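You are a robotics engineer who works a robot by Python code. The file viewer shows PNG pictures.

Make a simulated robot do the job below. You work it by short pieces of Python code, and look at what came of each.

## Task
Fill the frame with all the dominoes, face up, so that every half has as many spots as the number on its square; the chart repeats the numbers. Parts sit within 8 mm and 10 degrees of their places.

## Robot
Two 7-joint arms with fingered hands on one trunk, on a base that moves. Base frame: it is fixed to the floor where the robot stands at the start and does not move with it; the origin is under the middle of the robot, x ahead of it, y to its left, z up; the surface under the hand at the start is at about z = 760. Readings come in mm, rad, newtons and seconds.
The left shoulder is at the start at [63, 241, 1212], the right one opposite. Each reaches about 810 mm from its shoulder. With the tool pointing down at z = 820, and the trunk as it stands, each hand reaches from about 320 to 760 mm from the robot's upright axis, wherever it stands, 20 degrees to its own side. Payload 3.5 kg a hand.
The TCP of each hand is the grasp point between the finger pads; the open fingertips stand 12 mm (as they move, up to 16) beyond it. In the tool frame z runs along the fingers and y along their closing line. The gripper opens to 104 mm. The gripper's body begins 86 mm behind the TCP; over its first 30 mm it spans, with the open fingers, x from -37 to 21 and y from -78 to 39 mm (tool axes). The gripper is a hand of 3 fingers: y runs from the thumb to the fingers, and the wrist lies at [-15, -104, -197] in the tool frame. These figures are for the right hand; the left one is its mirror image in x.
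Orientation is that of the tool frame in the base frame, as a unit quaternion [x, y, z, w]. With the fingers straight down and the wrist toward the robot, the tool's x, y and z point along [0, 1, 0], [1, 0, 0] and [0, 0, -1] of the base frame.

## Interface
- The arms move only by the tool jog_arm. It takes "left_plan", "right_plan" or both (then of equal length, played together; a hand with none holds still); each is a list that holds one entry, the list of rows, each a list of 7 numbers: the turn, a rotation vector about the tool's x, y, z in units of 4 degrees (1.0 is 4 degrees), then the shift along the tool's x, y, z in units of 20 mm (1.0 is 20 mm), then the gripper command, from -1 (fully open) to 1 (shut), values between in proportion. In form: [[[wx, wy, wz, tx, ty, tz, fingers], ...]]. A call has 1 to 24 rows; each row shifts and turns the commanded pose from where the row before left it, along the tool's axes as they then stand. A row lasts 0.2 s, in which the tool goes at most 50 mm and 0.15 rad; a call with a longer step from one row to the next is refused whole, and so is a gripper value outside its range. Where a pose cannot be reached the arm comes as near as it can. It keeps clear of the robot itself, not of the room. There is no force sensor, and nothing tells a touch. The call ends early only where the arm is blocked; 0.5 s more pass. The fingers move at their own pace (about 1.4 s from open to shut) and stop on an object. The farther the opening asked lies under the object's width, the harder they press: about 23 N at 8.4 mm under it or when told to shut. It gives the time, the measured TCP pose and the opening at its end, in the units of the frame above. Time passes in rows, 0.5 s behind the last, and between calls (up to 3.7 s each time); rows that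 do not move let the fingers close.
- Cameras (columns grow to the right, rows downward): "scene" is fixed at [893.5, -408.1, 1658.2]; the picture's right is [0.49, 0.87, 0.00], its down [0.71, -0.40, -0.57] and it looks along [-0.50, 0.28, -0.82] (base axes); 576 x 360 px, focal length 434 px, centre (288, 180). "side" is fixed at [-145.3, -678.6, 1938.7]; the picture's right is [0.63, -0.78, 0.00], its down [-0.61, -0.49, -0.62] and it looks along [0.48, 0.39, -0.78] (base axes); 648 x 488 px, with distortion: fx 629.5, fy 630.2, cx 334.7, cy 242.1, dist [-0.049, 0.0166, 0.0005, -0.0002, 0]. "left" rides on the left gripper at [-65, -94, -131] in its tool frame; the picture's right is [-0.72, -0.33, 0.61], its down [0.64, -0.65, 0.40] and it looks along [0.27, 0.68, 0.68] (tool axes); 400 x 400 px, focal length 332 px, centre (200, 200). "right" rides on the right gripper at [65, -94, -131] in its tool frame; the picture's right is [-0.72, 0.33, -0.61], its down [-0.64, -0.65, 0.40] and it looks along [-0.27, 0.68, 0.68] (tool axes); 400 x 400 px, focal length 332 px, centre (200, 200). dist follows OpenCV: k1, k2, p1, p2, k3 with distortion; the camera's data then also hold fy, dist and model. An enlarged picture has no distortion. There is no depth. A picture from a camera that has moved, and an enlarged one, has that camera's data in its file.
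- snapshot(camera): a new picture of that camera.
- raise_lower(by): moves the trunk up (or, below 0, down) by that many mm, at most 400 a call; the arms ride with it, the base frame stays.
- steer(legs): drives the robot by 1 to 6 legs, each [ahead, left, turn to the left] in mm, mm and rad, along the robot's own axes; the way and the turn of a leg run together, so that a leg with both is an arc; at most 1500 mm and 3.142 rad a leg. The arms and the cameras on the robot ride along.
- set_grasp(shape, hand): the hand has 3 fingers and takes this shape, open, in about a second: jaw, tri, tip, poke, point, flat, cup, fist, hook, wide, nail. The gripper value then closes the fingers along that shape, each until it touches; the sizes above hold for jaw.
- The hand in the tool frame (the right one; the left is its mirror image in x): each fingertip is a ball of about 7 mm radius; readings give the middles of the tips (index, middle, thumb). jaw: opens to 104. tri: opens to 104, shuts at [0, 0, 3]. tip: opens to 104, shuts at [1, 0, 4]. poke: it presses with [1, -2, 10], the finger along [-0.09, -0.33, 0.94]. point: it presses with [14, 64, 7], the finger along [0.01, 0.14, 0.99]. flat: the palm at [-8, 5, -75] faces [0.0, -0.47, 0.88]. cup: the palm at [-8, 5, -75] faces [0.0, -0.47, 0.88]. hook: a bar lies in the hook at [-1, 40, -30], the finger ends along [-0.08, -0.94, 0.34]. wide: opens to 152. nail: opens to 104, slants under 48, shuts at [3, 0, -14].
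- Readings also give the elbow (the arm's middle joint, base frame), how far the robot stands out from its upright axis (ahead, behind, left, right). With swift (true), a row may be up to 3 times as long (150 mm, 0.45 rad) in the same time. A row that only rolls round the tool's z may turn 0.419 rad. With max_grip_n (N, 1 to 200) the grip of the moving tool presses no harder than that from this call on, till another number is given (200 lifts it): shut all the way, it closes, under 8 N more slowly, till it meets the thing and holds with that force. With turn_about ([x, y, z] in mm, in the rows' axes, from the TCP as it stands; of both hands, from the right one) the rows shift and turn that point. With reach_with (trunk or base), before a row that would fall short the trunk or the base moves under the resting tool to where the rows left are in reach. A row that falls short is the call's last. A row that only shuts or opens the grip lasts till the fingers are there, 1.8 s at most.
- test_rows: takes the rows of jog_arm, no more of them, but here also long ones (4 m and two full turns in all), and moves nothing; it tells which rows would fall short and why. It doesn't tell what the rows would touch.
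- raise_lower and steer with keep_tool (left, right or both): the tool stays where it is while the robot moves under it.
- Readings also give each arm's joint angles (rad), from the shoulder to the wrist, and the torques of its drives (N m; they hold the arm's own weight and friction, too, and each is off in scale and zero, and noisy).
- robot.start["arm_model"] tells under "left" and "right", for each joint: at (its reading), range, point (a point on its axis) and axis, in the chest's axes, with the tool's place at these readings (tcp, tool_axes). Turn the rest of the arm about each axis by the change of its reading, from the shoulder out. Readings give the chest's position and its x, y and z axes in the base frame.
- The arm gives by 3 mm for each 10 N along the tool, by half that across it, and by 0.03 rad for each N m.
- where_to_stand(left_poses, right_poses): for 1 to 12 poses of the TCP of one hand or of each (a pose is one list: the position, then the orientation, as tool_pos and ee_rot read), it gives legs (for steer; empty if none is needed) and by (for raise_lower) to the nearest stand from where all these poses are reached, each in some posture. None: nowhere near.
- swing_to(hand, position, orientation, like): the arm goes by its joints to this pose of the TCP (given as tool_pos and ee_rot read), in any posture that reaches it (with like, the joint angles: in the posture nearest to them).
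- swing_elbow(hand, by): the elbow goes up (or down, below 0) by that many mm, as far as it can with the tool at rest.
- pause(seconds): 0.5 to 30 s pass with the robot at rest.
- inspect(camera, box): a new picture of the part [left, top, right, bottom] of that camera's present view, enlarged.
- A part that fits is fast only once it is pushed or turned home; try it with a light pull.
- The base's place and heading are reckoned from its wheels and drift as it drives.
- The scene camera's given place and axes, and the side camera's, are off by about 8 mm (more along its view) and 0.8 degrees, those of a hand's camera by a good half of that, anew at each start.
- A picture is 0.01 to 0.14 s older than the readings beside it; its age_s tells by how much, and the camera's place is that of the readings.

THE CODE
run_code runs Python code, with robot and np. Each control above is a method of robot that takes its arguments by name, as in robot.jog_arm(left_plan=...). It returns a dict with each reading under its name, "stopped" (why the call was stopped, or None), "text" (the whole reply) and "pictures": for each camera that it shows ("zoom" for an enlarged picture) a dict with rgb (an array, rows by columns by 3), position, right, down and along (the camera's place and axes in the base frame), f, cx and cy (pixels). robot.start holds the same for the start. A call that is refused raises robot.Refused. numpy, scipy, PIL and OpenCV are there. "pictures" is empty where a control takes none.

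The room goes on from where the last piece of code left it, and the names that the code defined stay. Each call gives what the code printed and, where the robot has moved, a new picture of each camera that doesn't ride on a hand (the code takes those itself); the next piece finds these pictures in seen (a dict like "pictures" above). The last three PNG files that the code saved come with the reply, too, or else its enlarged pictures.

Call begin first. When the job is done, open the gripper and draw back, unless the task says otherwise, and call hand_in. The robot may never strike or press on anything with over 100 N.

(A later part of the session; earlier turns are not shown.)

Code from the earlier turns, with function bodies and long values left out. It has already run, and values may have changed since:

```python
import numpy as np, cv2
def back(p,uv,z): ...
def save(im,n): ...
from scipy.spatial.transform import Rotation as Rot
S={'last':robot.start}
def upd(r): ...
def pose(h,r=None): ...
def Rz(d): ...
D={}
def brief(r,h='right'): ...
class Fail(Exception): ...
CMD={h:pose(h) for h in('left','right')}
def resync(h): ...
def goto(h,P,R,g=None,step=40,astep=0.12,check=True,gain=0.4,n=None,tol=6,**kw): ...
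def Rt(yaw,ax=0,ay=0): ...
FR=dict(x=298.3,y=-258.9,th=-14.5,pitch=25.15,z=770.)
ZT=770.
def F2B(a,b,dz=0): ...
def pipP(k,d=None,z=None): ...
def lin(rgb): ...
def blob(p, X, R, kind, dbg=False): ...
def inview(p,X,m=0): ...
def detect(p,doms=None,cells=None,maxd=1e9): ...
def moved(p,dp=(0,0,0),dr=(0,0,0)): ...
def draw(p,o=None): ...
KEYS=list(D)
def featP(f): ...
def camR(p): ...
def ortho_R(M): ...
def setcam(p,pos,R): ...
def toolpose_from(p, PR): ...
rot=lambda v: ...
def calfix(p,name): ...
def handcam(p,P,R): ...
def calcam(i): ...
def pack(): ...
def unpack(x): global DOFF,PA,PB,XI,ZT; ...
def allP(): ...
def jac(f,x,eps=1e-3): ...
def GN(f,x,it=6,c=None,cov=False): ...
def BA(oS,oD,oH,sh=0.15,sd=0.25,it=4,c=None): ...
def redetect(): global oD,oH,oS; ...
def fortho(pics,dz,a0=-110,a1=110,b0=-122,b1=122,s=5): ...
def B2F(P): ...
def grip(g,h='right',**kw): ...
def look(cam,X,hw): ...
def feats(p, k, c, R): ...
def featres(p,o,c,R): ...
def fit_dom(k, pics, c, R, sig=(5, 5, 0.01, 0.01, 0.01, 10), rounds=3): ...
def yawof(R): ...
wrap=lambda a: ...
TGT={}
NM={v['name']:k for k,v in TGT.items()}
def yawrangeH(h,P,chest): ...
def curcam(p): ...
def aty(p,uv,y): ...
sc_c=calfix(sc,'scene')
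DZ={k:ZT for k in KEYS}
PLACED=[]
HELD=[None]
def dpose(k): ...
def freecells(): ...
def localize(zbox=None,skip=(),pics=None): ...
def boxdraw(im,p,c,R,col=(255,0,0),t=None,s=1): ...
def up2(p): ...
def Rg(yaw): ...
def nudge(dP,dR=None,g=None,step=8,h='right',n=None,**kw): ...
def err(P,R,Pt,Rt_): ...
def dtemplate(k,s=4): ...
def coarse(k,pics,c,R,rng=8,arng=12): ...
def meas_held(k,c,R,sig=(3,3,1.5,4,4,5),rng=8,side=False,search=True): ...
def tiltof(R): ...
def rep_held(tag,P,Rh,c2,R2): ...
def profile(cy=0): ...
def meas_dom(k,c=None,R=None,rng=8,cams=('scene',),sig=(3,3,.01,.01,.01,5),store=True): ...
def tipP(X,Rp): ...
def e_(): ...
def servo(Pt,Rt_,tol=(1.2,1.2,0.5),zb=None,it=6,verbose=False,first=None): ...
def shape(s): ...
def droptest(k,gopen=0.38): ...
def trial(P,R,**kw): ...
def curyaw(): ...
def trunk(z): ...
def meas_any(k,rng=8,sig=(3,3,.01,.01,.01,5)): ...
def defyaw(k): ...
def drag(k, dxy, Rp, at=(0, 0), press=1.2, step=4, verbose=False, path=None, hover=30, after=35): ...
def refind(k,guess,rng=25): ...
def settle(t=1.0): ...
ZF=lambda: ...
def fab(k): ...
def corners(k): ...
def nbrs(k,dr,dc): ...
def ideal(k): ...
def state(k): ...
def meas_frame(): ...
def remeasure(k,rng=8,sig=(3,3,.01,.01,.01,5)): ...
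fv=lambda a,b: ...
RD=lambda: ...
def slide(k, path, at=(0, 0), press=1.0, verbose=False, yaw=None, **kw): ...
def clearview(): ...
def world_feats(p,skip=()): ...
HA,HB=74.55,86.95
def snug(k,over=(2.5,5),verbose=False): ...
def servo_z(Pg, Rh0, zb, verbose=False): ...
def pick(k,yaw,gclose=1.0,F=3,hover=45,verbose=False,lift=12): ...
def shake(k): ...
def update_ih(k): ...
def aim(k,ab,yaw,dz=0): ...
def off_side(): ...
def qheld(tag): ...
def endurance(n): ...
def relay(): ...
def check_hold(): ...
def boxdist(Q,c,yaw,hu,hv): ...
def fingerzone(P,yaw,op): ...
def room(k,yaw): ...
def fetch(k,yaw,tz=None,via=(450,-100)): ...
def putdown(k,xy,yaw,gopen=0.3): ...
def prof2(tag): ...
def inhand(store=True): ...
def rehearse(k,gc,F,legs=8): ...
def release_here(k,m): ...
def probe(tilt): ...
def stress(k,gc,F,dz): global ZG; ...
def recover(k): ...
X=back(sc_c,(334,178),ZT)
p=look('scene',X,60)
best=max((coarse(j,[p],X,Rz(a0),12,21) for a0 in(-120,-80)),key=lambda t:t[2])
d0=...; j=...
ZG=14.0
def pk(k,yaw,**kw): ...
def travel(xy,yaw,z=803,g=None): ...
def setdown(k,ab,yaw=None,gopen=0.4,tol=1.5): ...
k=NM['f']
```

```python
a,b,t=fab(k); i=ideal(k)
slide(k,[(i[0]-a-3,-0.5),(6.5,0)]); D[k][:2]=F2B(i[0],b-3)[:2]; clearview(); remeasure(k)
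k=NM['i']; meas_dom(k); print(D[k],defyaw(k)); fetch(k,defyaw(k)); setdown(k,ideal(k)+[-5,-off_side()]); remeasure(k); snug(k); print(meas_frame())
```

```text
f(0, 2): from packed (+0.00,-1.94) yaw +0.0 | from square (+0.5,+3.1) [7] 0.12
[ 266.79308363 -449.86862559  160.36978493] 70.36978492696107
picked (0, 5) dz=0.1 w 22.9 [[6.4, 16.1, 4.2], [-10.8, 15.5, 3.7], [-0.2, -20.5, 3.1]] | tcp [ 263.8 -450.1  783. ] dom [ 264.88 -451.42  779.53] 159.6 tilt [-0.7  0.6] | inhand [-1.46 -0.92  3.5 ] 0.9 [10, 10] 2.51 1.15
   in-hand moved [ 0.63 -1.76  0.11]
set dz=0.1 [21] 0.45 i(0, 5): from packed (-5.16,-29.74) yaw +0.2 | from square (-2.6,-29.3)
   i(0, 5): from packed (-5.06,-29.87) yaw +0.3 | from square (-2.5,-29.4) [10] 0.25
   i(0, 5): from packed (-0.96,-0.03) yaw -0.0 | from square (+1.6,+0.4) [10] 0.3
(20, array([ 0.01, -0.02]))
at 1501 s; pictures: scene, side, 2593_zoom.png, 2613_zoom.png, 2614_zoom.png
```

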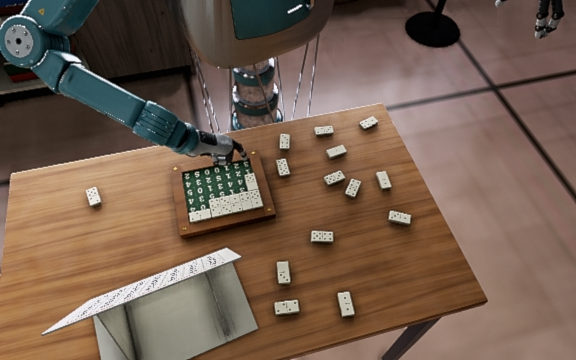

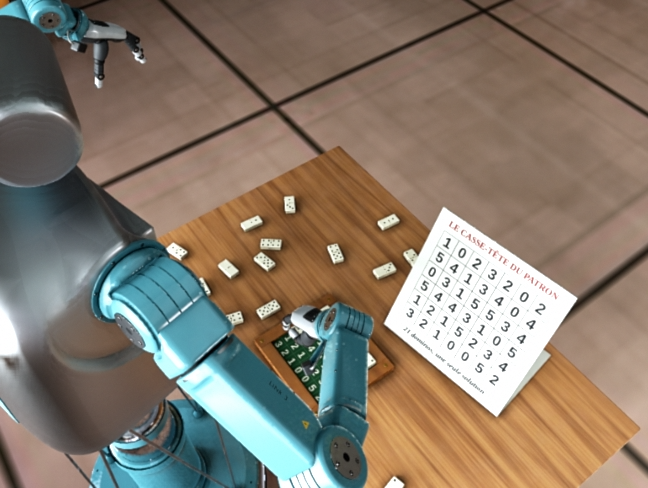

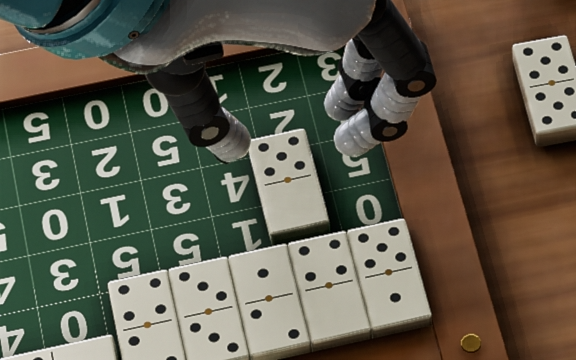

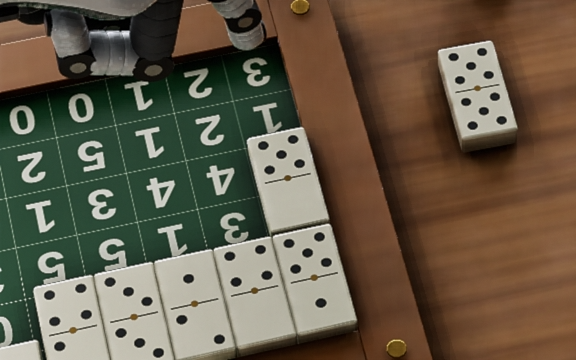

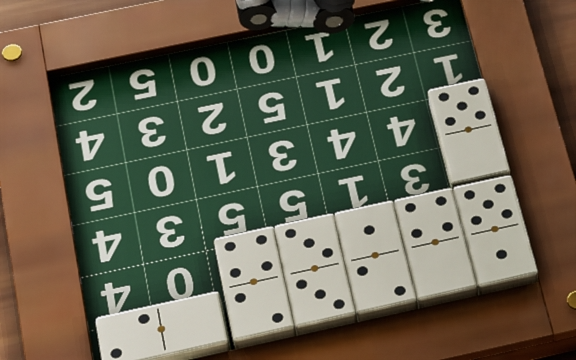

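```python
def gaps(k):
    a,b,t=fab(k); C=corners(k); o={}
    for nm,dr,dc,ax in(('top',-1,0,0),('left',0,-1,1)):
        lim=min([(HA,HB)[ax] if j=='wall' else np.sort(corners(j)[:,ax])[:2].mean() for j in nbrs(k,dr,dc) if j=='wall' or j in PLACED] or [99])
        o[nm]=lim-np.sort(C[:,ax])[2:].mean()
    return o['top'],o['left'],t
def snug(k,left=True,verbose=False):
    for n in range(3):
        da,db,t=gaps(k)
        if not left: db=0
        if n and max(da,db)<0.4 and abs(t)<0.7: break
        a,b,_=fab(k); V=TGT[k]['vert']
        over=np.array([3.5+n,(5+n) if left else 0.]); path=[]
        if max(da,db)>6: path.append(np.array([da,db-3]) if V else np.array([da-3,db+1.5*left]))
        path.append(np.array([da,db])+over-np.sum(path,0))
        slide(k,path,verbose=verbose)
        D[k][:2]=F2B(a+da,b+db)[:2]; clearview(); remeasure(k)
def turn(k,y1,y2,xy=None,tz=None):
    shape('jaw'); wide=abs(np.cos(np.radians(y1-D[k][2])))>0.7
    if room(k,y1)[0]<3: raise Fail(f'no room {room(k,y1)}')
    x0=D[k][:2].copy(); x1=x0 if xy is None else np.array(xy,float)
    for s in np.linspace(0,1,25):
        c=x0+(x1-x0)*s; y=y1+(y2-y1)*s; Q=np.vstack([fingerzone(c,y,58 if wide else 36),c+np.array([[24,12],[24,-12],[-24,12],[-24,-12]])@Rz(D[k][2]+y-y1)[:2,:2].T])
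        d=min([boxdist(Q,D[j],D[j][2],24,12).min() for j in KEYS if j!=k and j not in PLACED]+[boxdist(Q,[FR['x'],FR['y']],FR['th'],99.5,112).min()])
        if d<6: raise Fail(f'sweep too tight {d:.1f} at {s:.2f}')
    travel(x0,y1,g=-0.22 if wide else 0.25); pk(k,y1,hover=28,lift=6)
    z=CMD['right'][0][2]; t,Rl=S['ih']; n=int(max(1,np.ceil(abs(y2-y1)/70),np.ceil(np.linalg.norm(x1-x0)/200)))
    for i in range(1,n+1):
        Rh0=Rg(y1+(y2-y1)*i/n); goto('right',[*(x0+(x1-x0)*i/n-(Rh0@t)[:2]),z],Rh0,step=9,astep=0.06,gain=0.1); check_hold()
    settle(.5); P,Rh=localize(); dz=(P+Rh@t)[2]-ZT
    nudge([0,0,-dz+0.1],step=2); settle(.7); P,Rh=localize()
    grip(-0.1 if wide else 0.35); HELD[0]=None; settle(.5); nudge([0,0,12],step=4); nudge([0,0,22],step=12)
    c=P+Rh@t; D[k]=np.array([c[0],c[1],yawof(Rh@Rl)])
    travel(x1+[-15,0],60,z=810); meas_any(k); print('turned',k,D[k].round(1),'pick yaw',round(defyaw(k)),S['inf']['n'])
def putV(k,tz=None):
    fetch(k,defyaw(k),tz); setdown(k,ideal(k)+[-5,-off_side()]); remeasure(k); snug(k)
print(gaps(k)); snug(k)
k=NM['j']; turn(k,defyaw(k)+180,150); putV(k)
```

```text
(np.float64(0.963273227004315), np.float64(0.03345660197763323), np.float64(-0.03985116567304203))
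   i(0, 5): from packed (-0.06,-0.02) yaw -0.0 | from square (+2.5,+0.5) [10] 0.27
picked (3, 4) dz=0.4 w 22.2 [[6.5, 16.6, 3.7], [-11.2, 16.8, 3.9], [0.2, -20.4, 2.7]] | tcp [266.1 -45.3 777.9] dom [266.33 -47.32 774.83] -30.1 tilt [-1.5 -0.5] | inhand [-1.29 -1.6   3.11] -1.6 [8, 12] 0.33 1.5
Traceback (most recent call last):
  File "code72", line 39, in <module>
    k=NM['j']; turn(k,defyaw(k)+180,150); putV(k)
               ~~~~^^^^^^^^^^^^^^^^^^^^^
  File "code72", line 30, in turn
    Rh0=Rg(y1+(y2-y1)*i/n); goto('right',[*(x0+(x1-x0)*i/n-(Rh0@t)[:2]),z],Rh0,step=9,astep=0.06,gain=0.1); check_hold()
                                                                                                            ~~~~~~~~~~^^
  File "code56", line 10, in check_hold
    if frac<0.3: raise Fail(f'lost the domino? {frac:.2f} width {S["last"]["right_gripper_width"]}')
                 ^^^^^^^^^^^^^^^^^^^^^^^^^^^^^^^^^^^^^^^^^^^^^^^^^^^^^^^^^^^^^^^^^^^^^^^^^^^^^^^^^^^
Fail: lost the domino? 0.27 width 20.1
at 1531 s; pictures: scene, side, 2654_zoom.png, 2660_zoom.png, 2661_zoom.png
```

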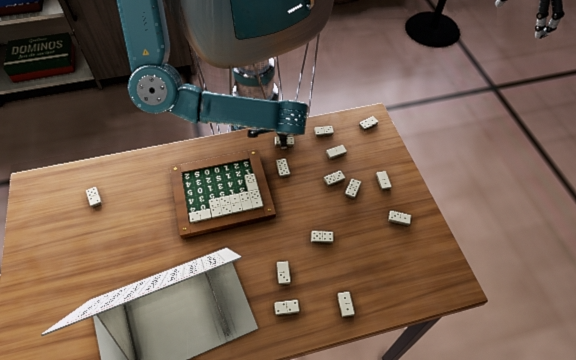

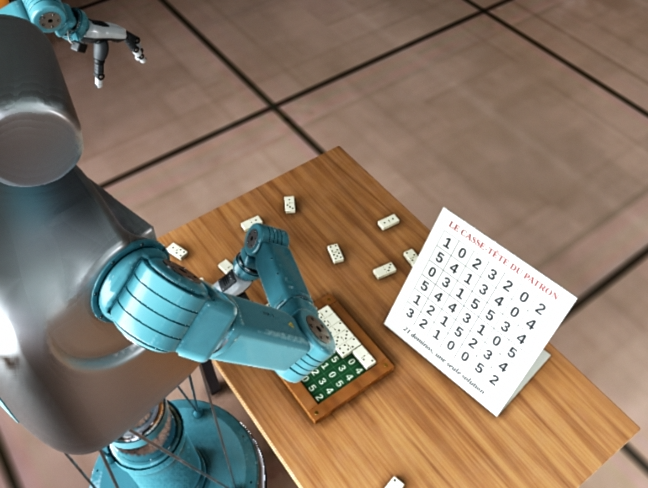

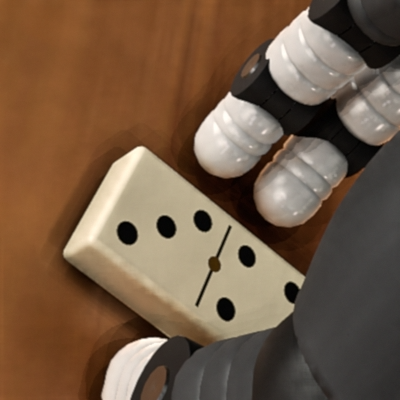

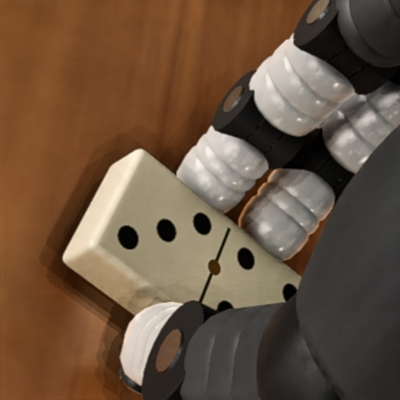

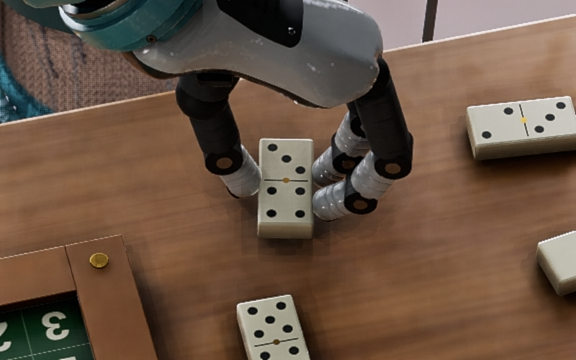

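```python
ok,c,R=inhand(); print(ok,c,S['last']['right_fingertips']); save(S['z']['rgb'],'a.png')
```

```text
True [-0.61440894 -2.86606563  3.16616699] [[6.5, 16.6, 3.7], [-11.4, 18.3, 4.0], [0.5, -20.5, 2.8]]
at 1531 s; pictures: a.png
```

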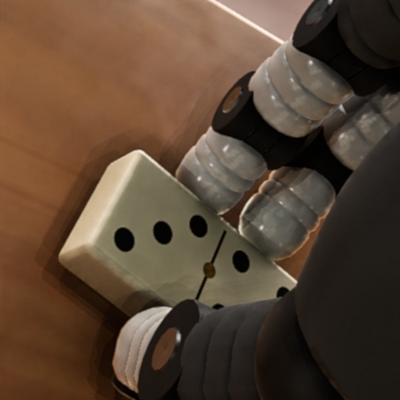

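```python
def check_hold():
    if HELD[0] is None: return
    t0=S['ih'][0].copy(); ok,c,R=inhand()
    if not ok or c[2]>t0[2]+1.5: save(S['z']['rgb'],'a.png'); raise Fail(f'hold? {ok} {c} width {S["last"]["right_gripper_width"]}')
def lay(k,wide=False):
    t,Rl=S['ih']; settle(.5); P,Rh=localize(); dz=(P+Rh@t)[2]-ZT
    nudge([0,0,-dz+0.1],step=2); settle(.7); P,Rh=localize()
    grip(-0.1 if wide else 0.35); HELD[0]=None; settle(.5); nudge([0,0,12],step=4); nudge([0,0,22],step=12)
    c=P+Rh@t; D[k]=np.array([c[0],c[1],yawof(Rh@Rl)])
    travel(c[:2]+[-15,0],60,z=810); meas_any(k); print('laid',k,D[k].round(1),'pick yaw',round(defyaw(k)),S['inf']['n'])
print(curyaw()); lay(k); putV(k)
```

```text
150.00014589861894
laid (3, 4) [265.8 -47.6  61.6] pick yaw -28 [12]
Traceback (most recent call last):
  File "code72", line 37, in putV
    fetch(k,defyaw(k),tz); setdown(k,ideal(k)+[-5,-off_side()]); remeasure(k); snug(k)
    ~~~~~^^^^^^^^^^^^^^^^
  File "code57", line 18, in fetch
    travel(D[k][:2],yaw,g=-0.22 if wide else 0.25); pk(k,yaw,hover=30)
    ~~~~~~^^^^^^^^^^^^^^^^^^^^^^^^^^^^^^^^^^^^^^^^
  File "code70", line 12, in travel
    goto('right',[*(P[:2]+(np.array(xy)-P[:2])*i/n),z],Rg(y0+(yaw-y0)*i/n),g=g,step=9 if slow else 28,astep=0.06 if slow else 0.12); check_hold()
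    ~~~~^^^^^^^^^^^^^^^^^^^^^^^^^^^^^^^^^^^^^^^^^^^^^^^^^^^^^^^^^^^^^^^^^^^^^^^^^^^^^^^^^^^^^^^^^^^^^^^^^^^^^^^^^^^^^^^^^^^^^^^^^^^
  File "code12", line 22, in goto
    if not t.startswith('every row is in reach'): raise Fail(t)
                                                  ^^^^^^^^^^^^^
Fail: right hand would fall short: row 10, 11, 12, 13 (row 10: the arm would meet the robot's body; short by 1.0 mm and 0.122 rad; another posture of the arm reaches the last pose; with reach_with the robot looks for a place from which the rows are in reach)
right fingertips at the last pose, as now bent (base frame): [[290.0, -54.0, 798.0], [282.0, -69.0, 798.0], [244.0, -36.0, 798.0]]
at 1540 s; pictures: scene, side, 2681_zoom.png
```

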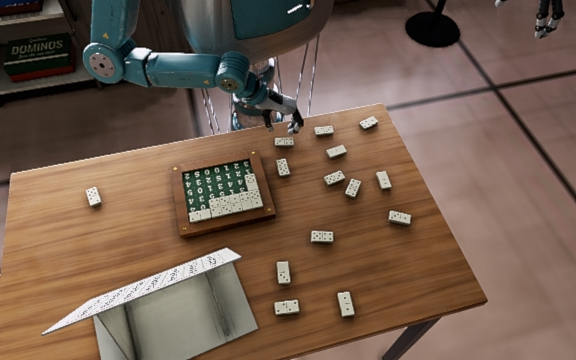

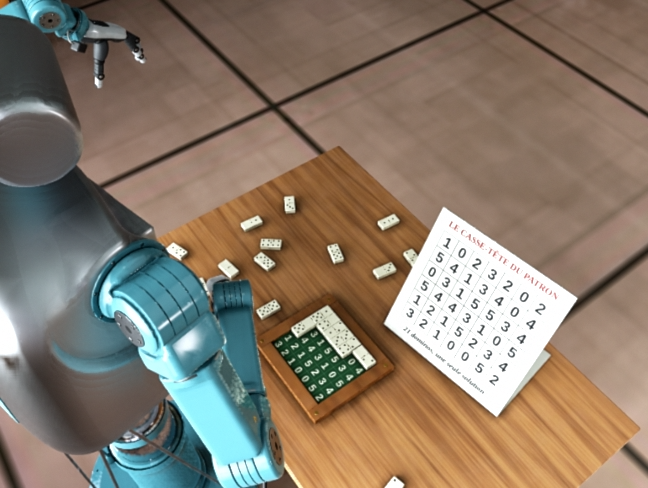

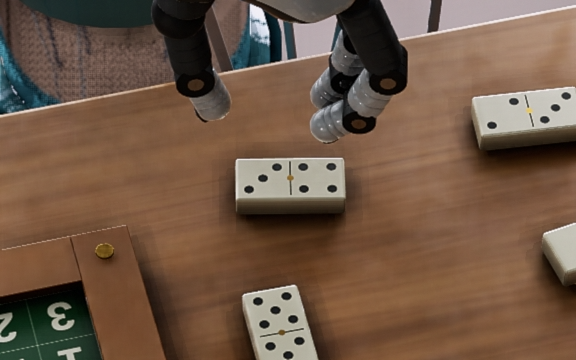

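```python
turn(k,defyaw(k)+90,150); putV(k)
```

```text
picked (3, 4) dz=-0.2 w 45.3 [[5.7, 28.3, 3.9], [-11.1, 30.9, 4.2], [1.4, -31.9, 2.4]] | tcp [263.3 -47.2 778.8] dom [266.45 -50.   772.09] 65.2 tilt [-0.1 14.9] | inhand [-4.16 -0.99  6.71] 86.5 [11, 12] 0.95 0.79
turned (3, 4) [263.2 -46.2 153.3] pick yaw 63 [12]
picked (3, 4) dz=0.1 w 20.5 [[5.9, 17.1, 3.9], [-11.0, 17.7, 3.3], [-0.4, -20.0, 3.4]] | tcp [261.5 -45.8 784.4] dom [262.37 -47.79 780.92] 155.0 tilt [-0.8  0. ] | inhand [-1.65 -1.43  3.5 ] -1.7 [8, 12] 0.7 1.49
set dz=-0.4 [23] 0.8 j(3, 4): from packed (-4.03,-27.97) yaw +0.0 | from square (-1.5,-26.7)
   j(3, 4): from packed (-4.09,-28.00) yaw +0.1 | from square (-1.5,-26.7) [12] 0.3
   j(3, 4): from packed (-0.05,-0.09) yaw -0.0 | from square (+2.5,+1.2) [12] 0.26
at 1605 s; pictures: scene, side, 2768_zoom.png, 2776_zoom.png, 2796_zoom.png
```

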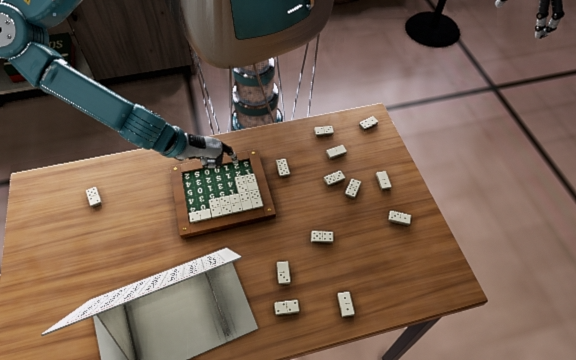

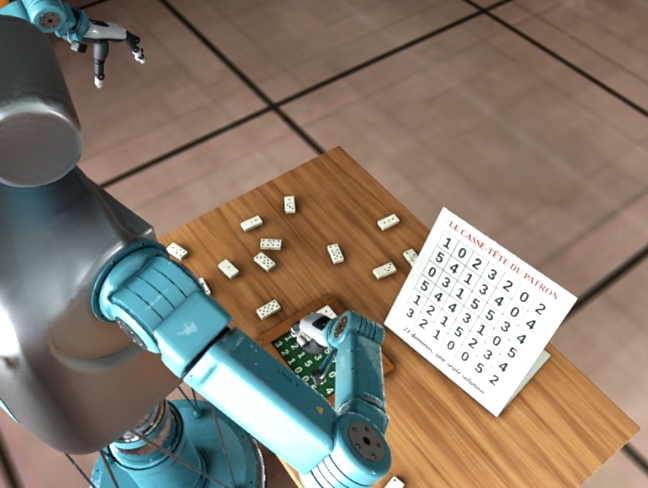

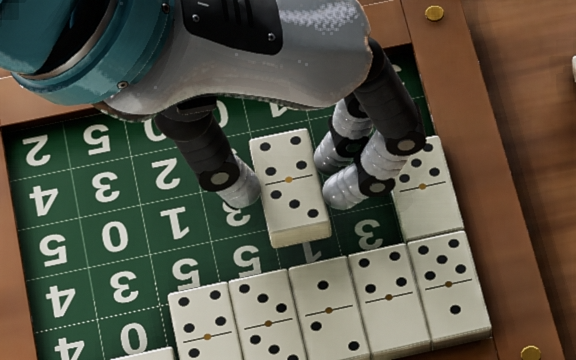

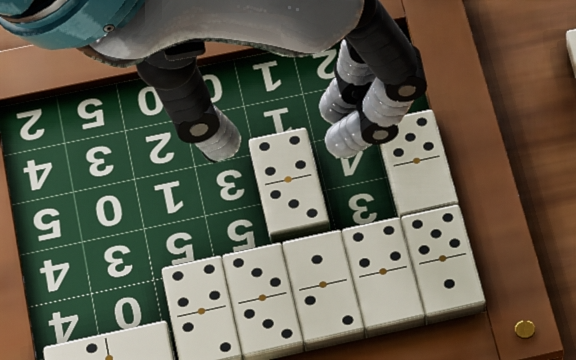

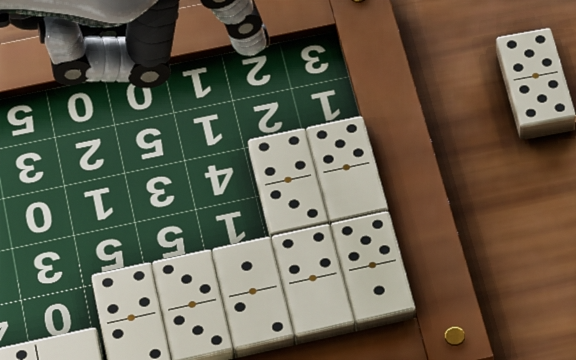

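```python
def putdown(k,xy,yaw,z=795):
    t,Rl=S['ih']; Rh0=Rg(yaw); Pt=np.array([*xy,ZT])-Rh0@t
    travel(Pt[:2],yaw,z=z); goto('right',Pt+[0,0,5],Rh0,step=4,check=False); lay(k)
def fetch(k,yaw,tz=None,via=(450,-100),zc=795):
    if room(k,yaw)[0]<3: raise Fail(f'no room {room(k,yaw)}')
    shape('jaw')
    if tz and abs(S['last']['chest position'][2]-tz)>10: travel(via,min(max(yaw,10),80),z=812); trunk(tz)
    travel(D[k][:2],yaw,g=0.25); pk(k,yaw,hover=28)
    if tz: travel(via,min(max(yaw,10),80),z=zc); trunk(1285); check_hold()
k=NM['k']; shape('point'); travel((420,-60),60,z=820); trunk(1215)
d0=D[k].copy(); drag(k,np.array([408,140])-d0[:2],Rt(55),step=6); goto('right',[380,0,825],Rt(55)); refind(k,(405,137)); print(D[k],defyaw(k),room(k,defyaw(k)-180))
fetch(k,defyaw(k)-180,tz=1215,via=(440,-100)); putdown(k,(440,-105),-70)
putV(k)
```

```text
[404.99830739 139.96256609 -87.39150994] 182.60849006117775 (np.float64(25.8), np.str_('n'))
picked (1, 4) dz=1.7 w 20.0 [[5.8, 16.9, 3.6], [-10.7, 18.1, 3.9], [-0.3, -19.9, 2.8]] | tcp [405.7 141.  785.7] dom [404.76 139.45 780.26] -87.4 tilt [2.1 0.8] | inhand [-1.49 -1.05  5.46] -0.1 [6, 9] 0.4 1.22
laid (1, 4) [ 440.  -104.6 -158.9] pick yaw 111 [10]
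picked (1, 4) dz=0.2 w 20.1 [[6.4, 17.3, 4.4], [-11.2, 17.0, 2.9], [0.1, -19.5, 2.3]] | tcp [ 438.9 -105.   784.8] dom [ 440.84 -106.15  781.23] -158.8 tilt [-2.1  0. ] | inhand [-1.44 -1.8   3.53] -0.3 [8, 2] 0.21 1.1
set dz=0.9 [27] 0.96 k(1, 4): from packed (-7.14,-29.08) yaw +0.1 | from square (-4.6,-27.0)
   k(1, 4): from packed (-6.85,-29.22) yaw +0.7 | from square (-4.3,-27.1) [10] 0.32
   k(1, 4): from packed (-0.04,-0.11) yaw -0.0 | from square (+2.5,+2.0) [10] 0.28
at 1713 s; pictures: scene, side, 2931_zoom.png, 2939_zoom.png, 2959_zoom.png
```

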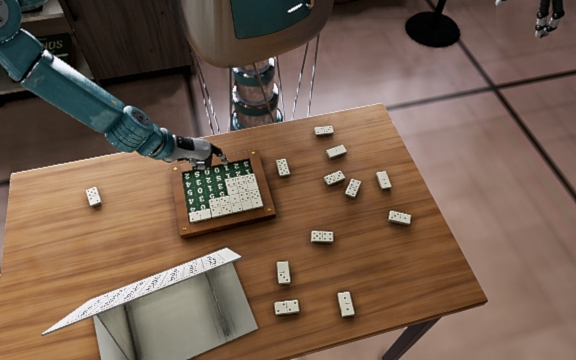

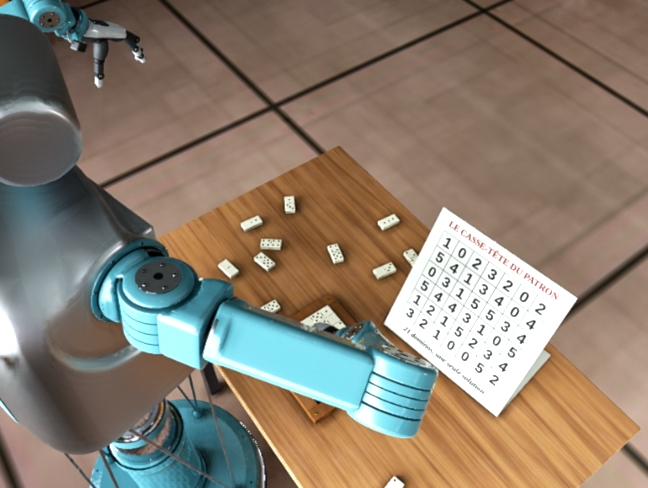

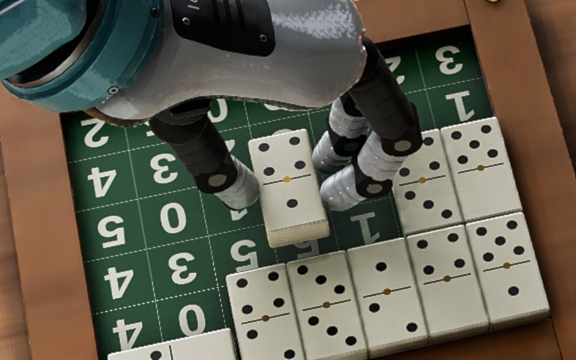

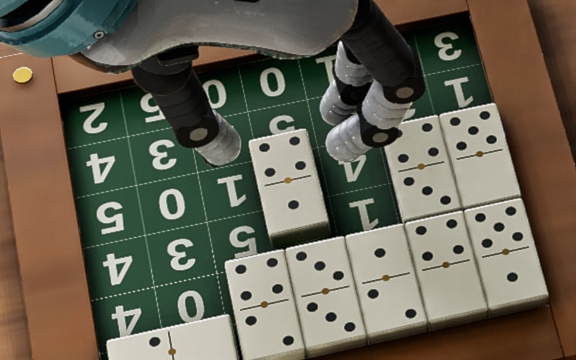

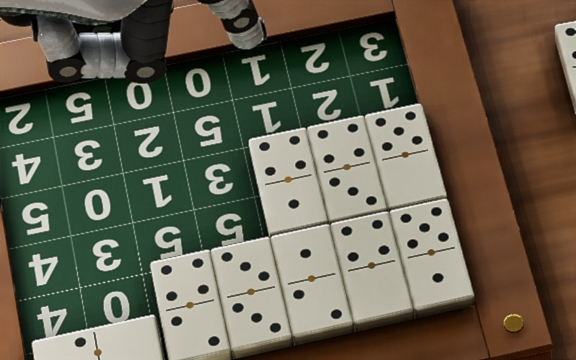

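```python
def servo_z(Pg,Rh0,zb,verbose=False):
    for i in range(12):
        P,Rh=localize(zb); e=P-Pg; ea=np.degrees(Rot.from_matrix(Rh@Rh0.T).magnitude())
        if verbose: print('   servo',e.round(2),round(ea,2),S['loc']['n'],S['loc']['med'])
        if np.abs(e[:2]).max()<1.5+0.1*i and -0.35-0.03*i<e[2]<0.45+0.03*i and ea<0.9: return P,Rh
        d=-0.6*e
        if np.abs(e[:2]).max()<1.2: d[:2]=0
        if e[2]<=-0.35: d[2]=0.6
        nudge(d,Rh0@Rh.T if ea>0.6 else None,step=3); settle(0.7)
    raise Fail(f'servo {e}')
def putH(k,tz=None,db=-6):
    fetch(k,defyaw(k),tz); setdown(k,ideal(k)+[-off_side(),db]); remeasure(k); snug(k)
k=NM['l']; meas_dom(k); print(defyaw(k),room(k,defyaw(k))); putH(k)
k=NM['g']; shape('point'); travel((400,-180),10,z=820)
d0=D[k].copy(); drag(k,np.array([447,-103])-d0[:2],Rt(-8),step=6); goto('right',[360,-150,825],Rt(40)); refind(k,(444,-104)); print(D[k],defyaw(k))
turn(k,defyaw(k)+180,-70)
```

```text
73.47180013322122 (np.float64(14.4), 'frame')
picked (5, 5) dz=-0.1 w 22.4 [[6.0, 16.5, 3.7], [-10.5, 18.1, 3.7], [-0.4, -19.3, 3.4]] | tcp [337.  -91.1 784.5] dom [338.46 -92.25 781.69] -15.7 tilt [ 0.2 -1.2] | inhand [-1.7  -0.71  2.84] -0.7 [11, 15] 0.61 1.49
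Traceback (most recent call last):
  File "code77", line 13, in putH
    fetch(k,defyaw(k),tz); setdown(k,ideal(k)+[-off_side(),db]); remeasure(k); snug(k)
                           ~~~~~~~^^^^^^^^^^^^^^^^^^^^^^^^^^^^^
  File "code70", line 15, in setdown
    Pt,Rh0,y=aim(k,ab,yaw); travel(Pt[:2],y,z=803)
                            ~~~~~~^^^^^^^^^^^^^^^^
  File "code70", line 12, in travel
    goto('right',[*(P[:2]+(np.array(xy)-P[:2])*i/n),z],Rg(y0+(yaw-y0)*i/n),g=g,step=9 if slow else 28,astep=0.06 if slow else 0.12); check_hold()
    ~~~~^^^^^^^^^^^^^^^^^^^^^^^^^^^^^^^^^^^^^^^^^^^^^^^^^^^^^^^^^^^^^^^^^^^^^^^^^^^^^^^^^^^^^^^^^^^^^^^^^^^^^^^^^^^^^^^^^^^^^^^^^^^
  File "code12", line 22, in goto
    if not t.startswith('every row is in reach'): raise Fail(t)
                                                  ^^^^^^^^^^^^^
Fail: right hand would fall short: row 3, 4, 5, 6, 7, 8, 9, 10, 11, 12, 13 (row 3: joint 5 at its end (1 is at the shoulder); short by 7.0 mm and 0.07 rad; another posture of the arm reaches the last pose; with reach_with the robot looks for a place from which the rows are in reach)
right fingertips at the last pose, as now bent (base frame): [[328.0, -265.0, 799.0], [324.0, -282.0, 799.0], [292.0, -261.0, 800.0]]
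at 1732 s; pictures: scene, side, 2989_zoom.png, 2990_zoom.png, 2994_zoom.png
```

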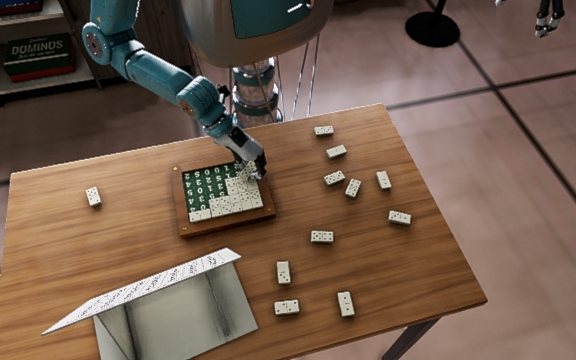

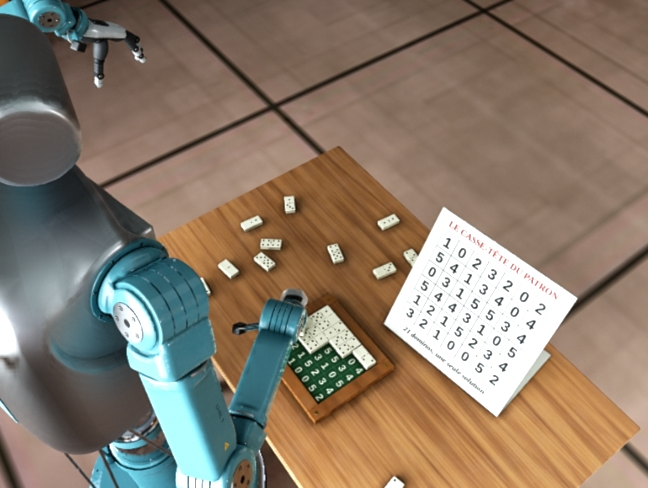

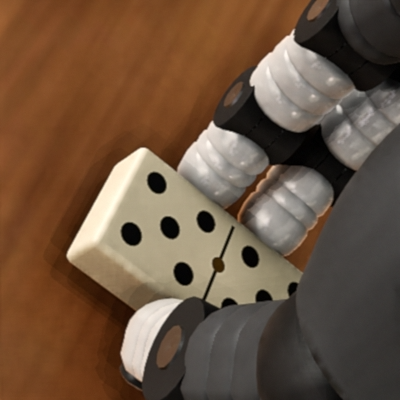

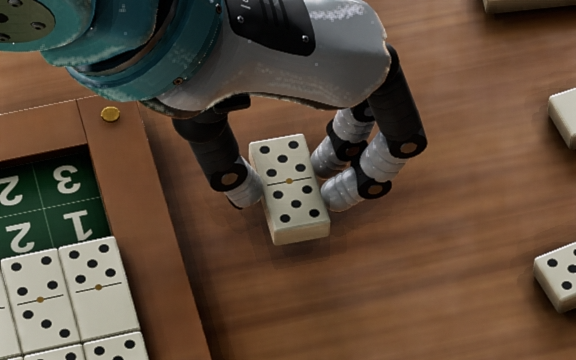

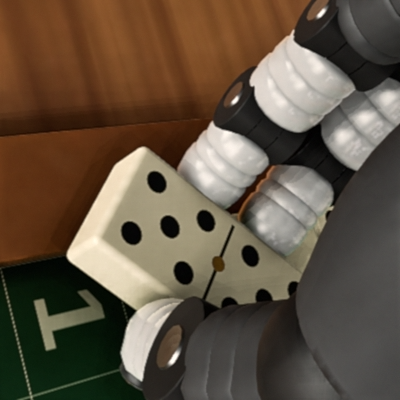

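```python
print(brief(S['last']),S['last']['right_elbow'],curyaw())
putdown(k,(350,-88),70,z=803); print(brief(S['last']),S['last']['right_elbow'])
```

```text
t=1732.4 stopped=None right: pos=[323.4, -178.9, 802.5] rot=[0.509, 0.861, 0.002, -0.002] w=22.4 q=[-0.262, 0.384, -0.262, 2.082, -2.806, 1.002, 3.026] chest=[24.5, 0.7, 1284.9] [-20.2, -346.5, 1008.2] 28.97549165632238
laid (5, 5) [350.1 -87.2 -19.6] pick yaw 70 [15]
t=1744.0 stopped=None right: pos=[336.3, -88.6, 810.3] rot=[0.257, 0.966, 0.001, 0.0] w=35.7 q=[0.021, 0.333, -0.478, 1.934, -2.552, 1.154, 2.604] chest=[25.6, -0.3, 1285.1] [58.0, -328.1, 994.9]
at 1744 s; pictures: scene, side, 2999_zoom.png, 3013_zoom.png
```

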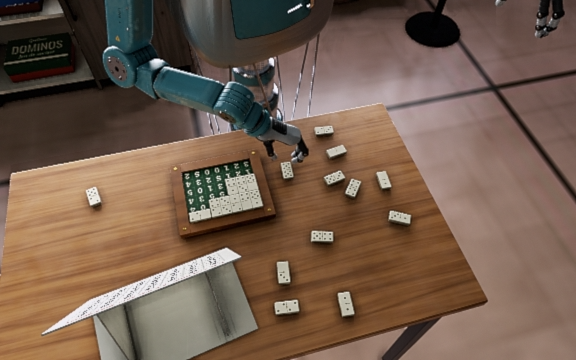

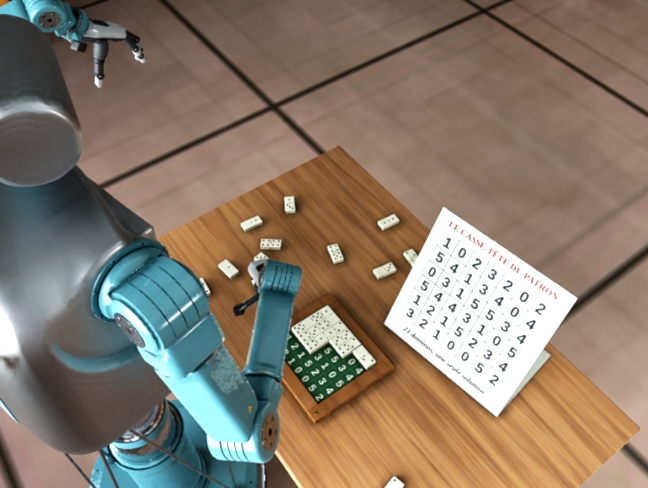

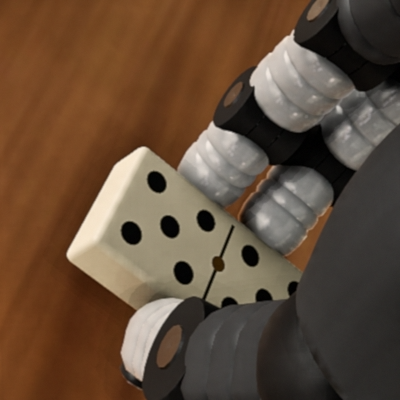

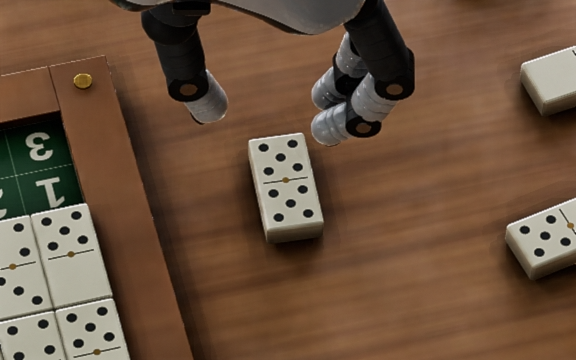

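```python
def unflip():
    if S['last']['right_joint angles'][5]<0: return
    assert HELD[0] is None
    travel((400,-120),65,z=850); goto('right',[420,-110,930],Rt(65)); P,Rh=CMD['right']
    r=upd(robot.swing_to(hand='right',position=[float(a) for a in P],orientation=[float(a) for a in Rot.from_matrix(Rh).as_quat()],like=[0.57,0.6,-0.7,1.93,1.0,-1.25,-0.32])); settle(1); resync('right'); print('unflipped',r['right_joint angles'])
    goto('right',[400,-120,825],Rt(65))
def upkeep():
    r=S['last']
    if HELD[0] is not None or CMD['right'][0][2]<798: return
    h=r['right_elbow'][2]-r['chest position'][2]
    if h>-165 and -20<curyaw()<100 and r['right_joint angles'][5]>-0.9 and r['right_joint angles'][5]<0:
        try: r=upd(robot.swing_elbow(hand='right',by=float(-200-h))); settle(.5)
        except robot.Refused as e: print('elbow',e)
_travel=travel
def travel(xy,yaw,z=803,g=None):
    upkeep(); _travel(xy,yaw,z,g); upkeep()
unflip()
putH(k); print(brief(S['last']),S['last']['right_elbow'])
```

```text
unflipped [0.583, 0.614, -0.73, 1.929, 1.005, -1.234, -0.304]
picked (5, 5) dz=0.2 w 19.0 [[5.1, 17.0, 4.1], [-11.8, 16.4, 4.5], [0.1, -20.7, 4.5]] | tcp [349.6 -86.2 784.6] dom [349.72 -88.45 780.72] -21.2 tilt [0.8 0.2] | inhand [-0.88 -2.1   3.86] 1.9 [10, 15] 1.59 1.47
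set dz=-0.3 [26] 0.37 l(5, 5): from packed (-28.32,-7.11) yaw +0.2 | from square (-26.2,-3.8)
   l(5, 5): from packed (-28.31,-7.24) yaw -0.2 | from square (-26.2,-3.9) [15] 0.17
   l(5, 5): from packed (-0.48,-0.11) yaw -0.0 | from square (+1.7,+3.2) [15] 0.17
   l(5, 5): from packed (-0.04,-0.11) yaw +0.0 | from square (+2.1,+3.2) [15] 0.15
t=1808.9 stopped=None right: pos=[294.3, -328.9, 827.1] rot=[0.126, 0.992, 0.003, 0.0] w=0.0 q=[-0.239, 0.822, 0.01, 1.817, 1.417, -1.211, -1.304] chest=[25.3, 0.5, 1284.8] [10.8, -459.0, 1079.7]
at 1809 s; pictures: scene, side, 3072_zoom.png, 3090_zoom.png, 3107_zoom.png
```

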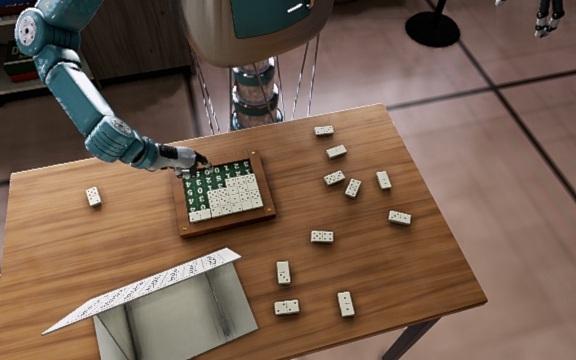

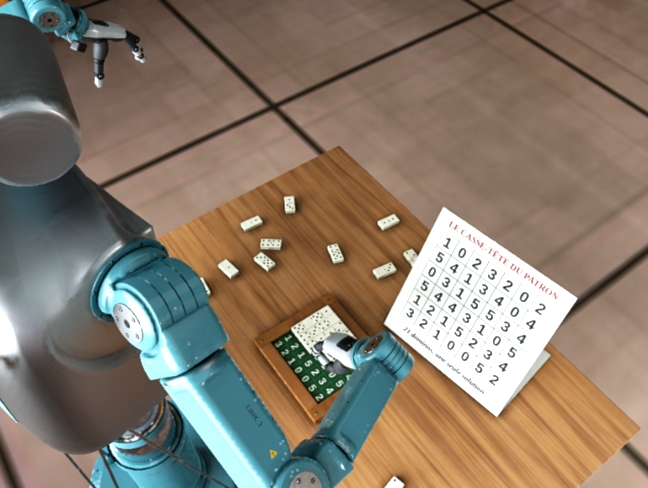

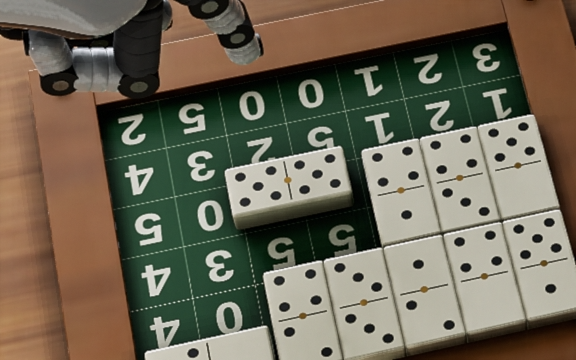

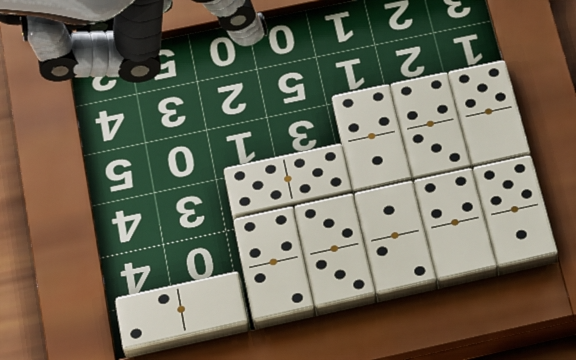

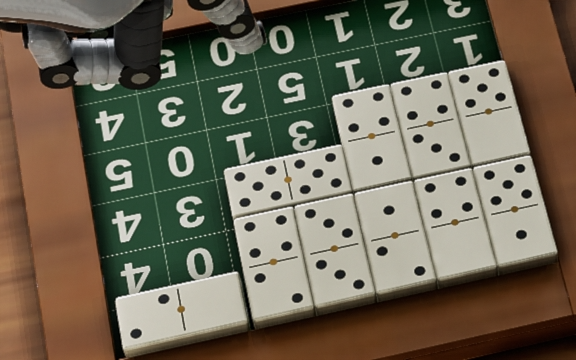

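```python
k=NM['g']; shape('point'); travel((400,-180),10,z=820)
d0=D[k].copy(); drag(k,np.array([447,-103])-d0[:2],Rt(-8),step=6); goto('right',[360,-150,825],Rt(40)); refind(k,(444,-104)); print(D[k],defyaw(k))
turn(k,defyaw(k)+180,-70)
fetch(k,defyaw(k)); setdown(k,(-28,-47)); remeasure(k)
a,b,t=fab(k); i=ideal(k); slide(k,[(0,i[1]-5-b),(i[0]-a,0),(3.5,10)]); D[k][:2]=F2B(*i)[:2]; clearview(); remeasure(k); print(gaps(k))
```

```text
[ 445.68675432 -101.27677728  -25.66664229] -115.66664229130511
picked (0, 3) dz=0.2 w 19.6 [[6.3, 16.0, 3.5], [-10.7, 15.3, 4.2], [0.4, -21.4, 3.2]] | tcp [ 443.8 -100.9  778.6] dom [ 444.18 -104.32  774.62] -25.1 tilt [-1.7  1.4] | inhand [-1.79 -2.89  4.03] -0.4 [4, 8] 0.35 1.18
turned (0, 3) [ 446.4 -101.6 -160.2] pick yaw 110 [8]
picked (0, 3) dz=0.2 w 20.0 [[6.5, 18.3, 4.2], [-10.5, 19.0, 3.9], [-1.1, -18.6, 2.4]] | tcp [ 445.1 -101.6  785. ] dom [447.76 -99.44 780.66] -156.8 tilt [ 0.2 -0.3] | inhand [-3.23  1.13  4.37] -3.3 [7, 2] 0.15 1.08
set dz=-0.2 [11] 2.27 g(0, 3): from packed (-54.34,-3.95) yaw +0.1 | from square (-52.6,+0.6)
   g(0, 3): from packed (-54.18,-4.31) yaw +0.6 | from square (-52.5,+0.3) [8] 0.36
   g(0, 3): from packed (-0.03,-0.19) yaw -0.1 | from square (+1.7,+4.4) [8] 0.31
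(np.float64(0.03701314270172418), np.float64(-0.09173093363109786), np.float64(-0.09988651456058051))
at 1911 s; pictures: scene, side, 3219_zoom.png, 3230_zoom.png, 3251_zoom.png
```

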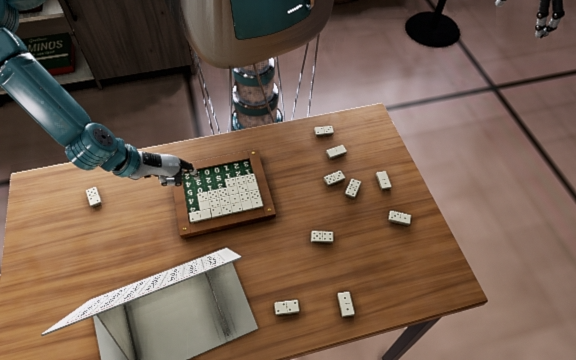

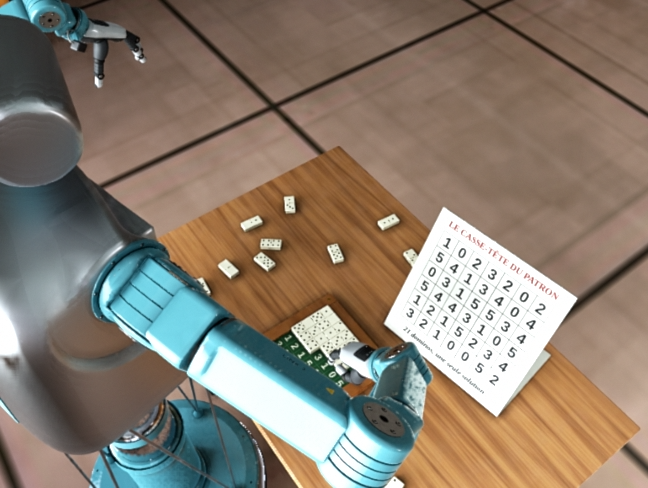

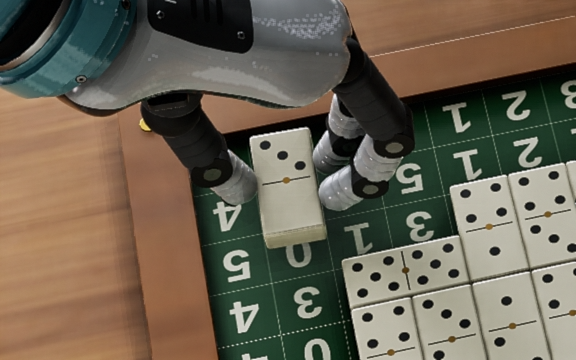

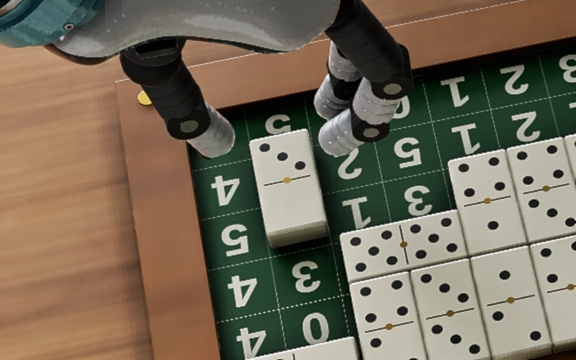

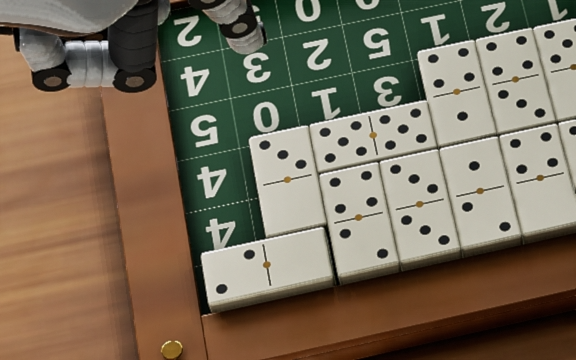

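```python
k=NM['m']; shape('point'); travel((380,-100),55,z=820)
d0=D[k].copy(); drag(k,np.array([365,-80])-d0[:2],Rt(55),step=6); goto('right',[310,-150,825],Rt(70)); refind(k,(363,-83)); print(D[k],defyaw(k))
k=NM['h']; fetch(k,defyaw(k)); setdown(k,(-29,-47)); remeasure(k)
a,b,t=fab(k); slide(k,[(0,-74.95-b+0.5)]); D[k][:2]=F2B(a,-74.5)[:2]; clearview(); remeasure(k); print(fab(k))
```

```text
[363.42752506 -79.96679529 -94.2408129 ] 175.75918709765898
picked (4, 4) dz=0.2 w 22.5 [[6.2, 17.3, 4.4], [-10.0, 18.2, 3.4], [-0.7, -19.4, 2.7]] | tcp [475.2  30.2 784.2] dom [475.93  28.45 781.35] -52.8 tilt [-0.9 -1.4] | inhand [-1.86 -0.39  2.87] -1.9 [10, 13] 1.69 1.55
   in-hand moved [-0.44  0.55  0.91]
set dz=-0.1 [10] 1.31 h(4, 4): from packed (-57.26,+20.74) yaw +179.3 | from square (-55.5,+26.2)
   h(4, 4): from packed (-56.67,+20.99) yaw -0.6 | from square (-54.9,+26.4) [13] 0.22
   h(4, 4): from packed (-56.26,-5.80) yaw -0.0 | from square (-54.5,-0.4) [13] 0.24
(np.float64(-29.708103761088573), np.float64(-74.84559594573223), np.float64(-0.029563098746905325))
at 1975 s; pictures: scene, side, 3311_zoom.png, 3319_zoom.png, 3338_zoom.png
```

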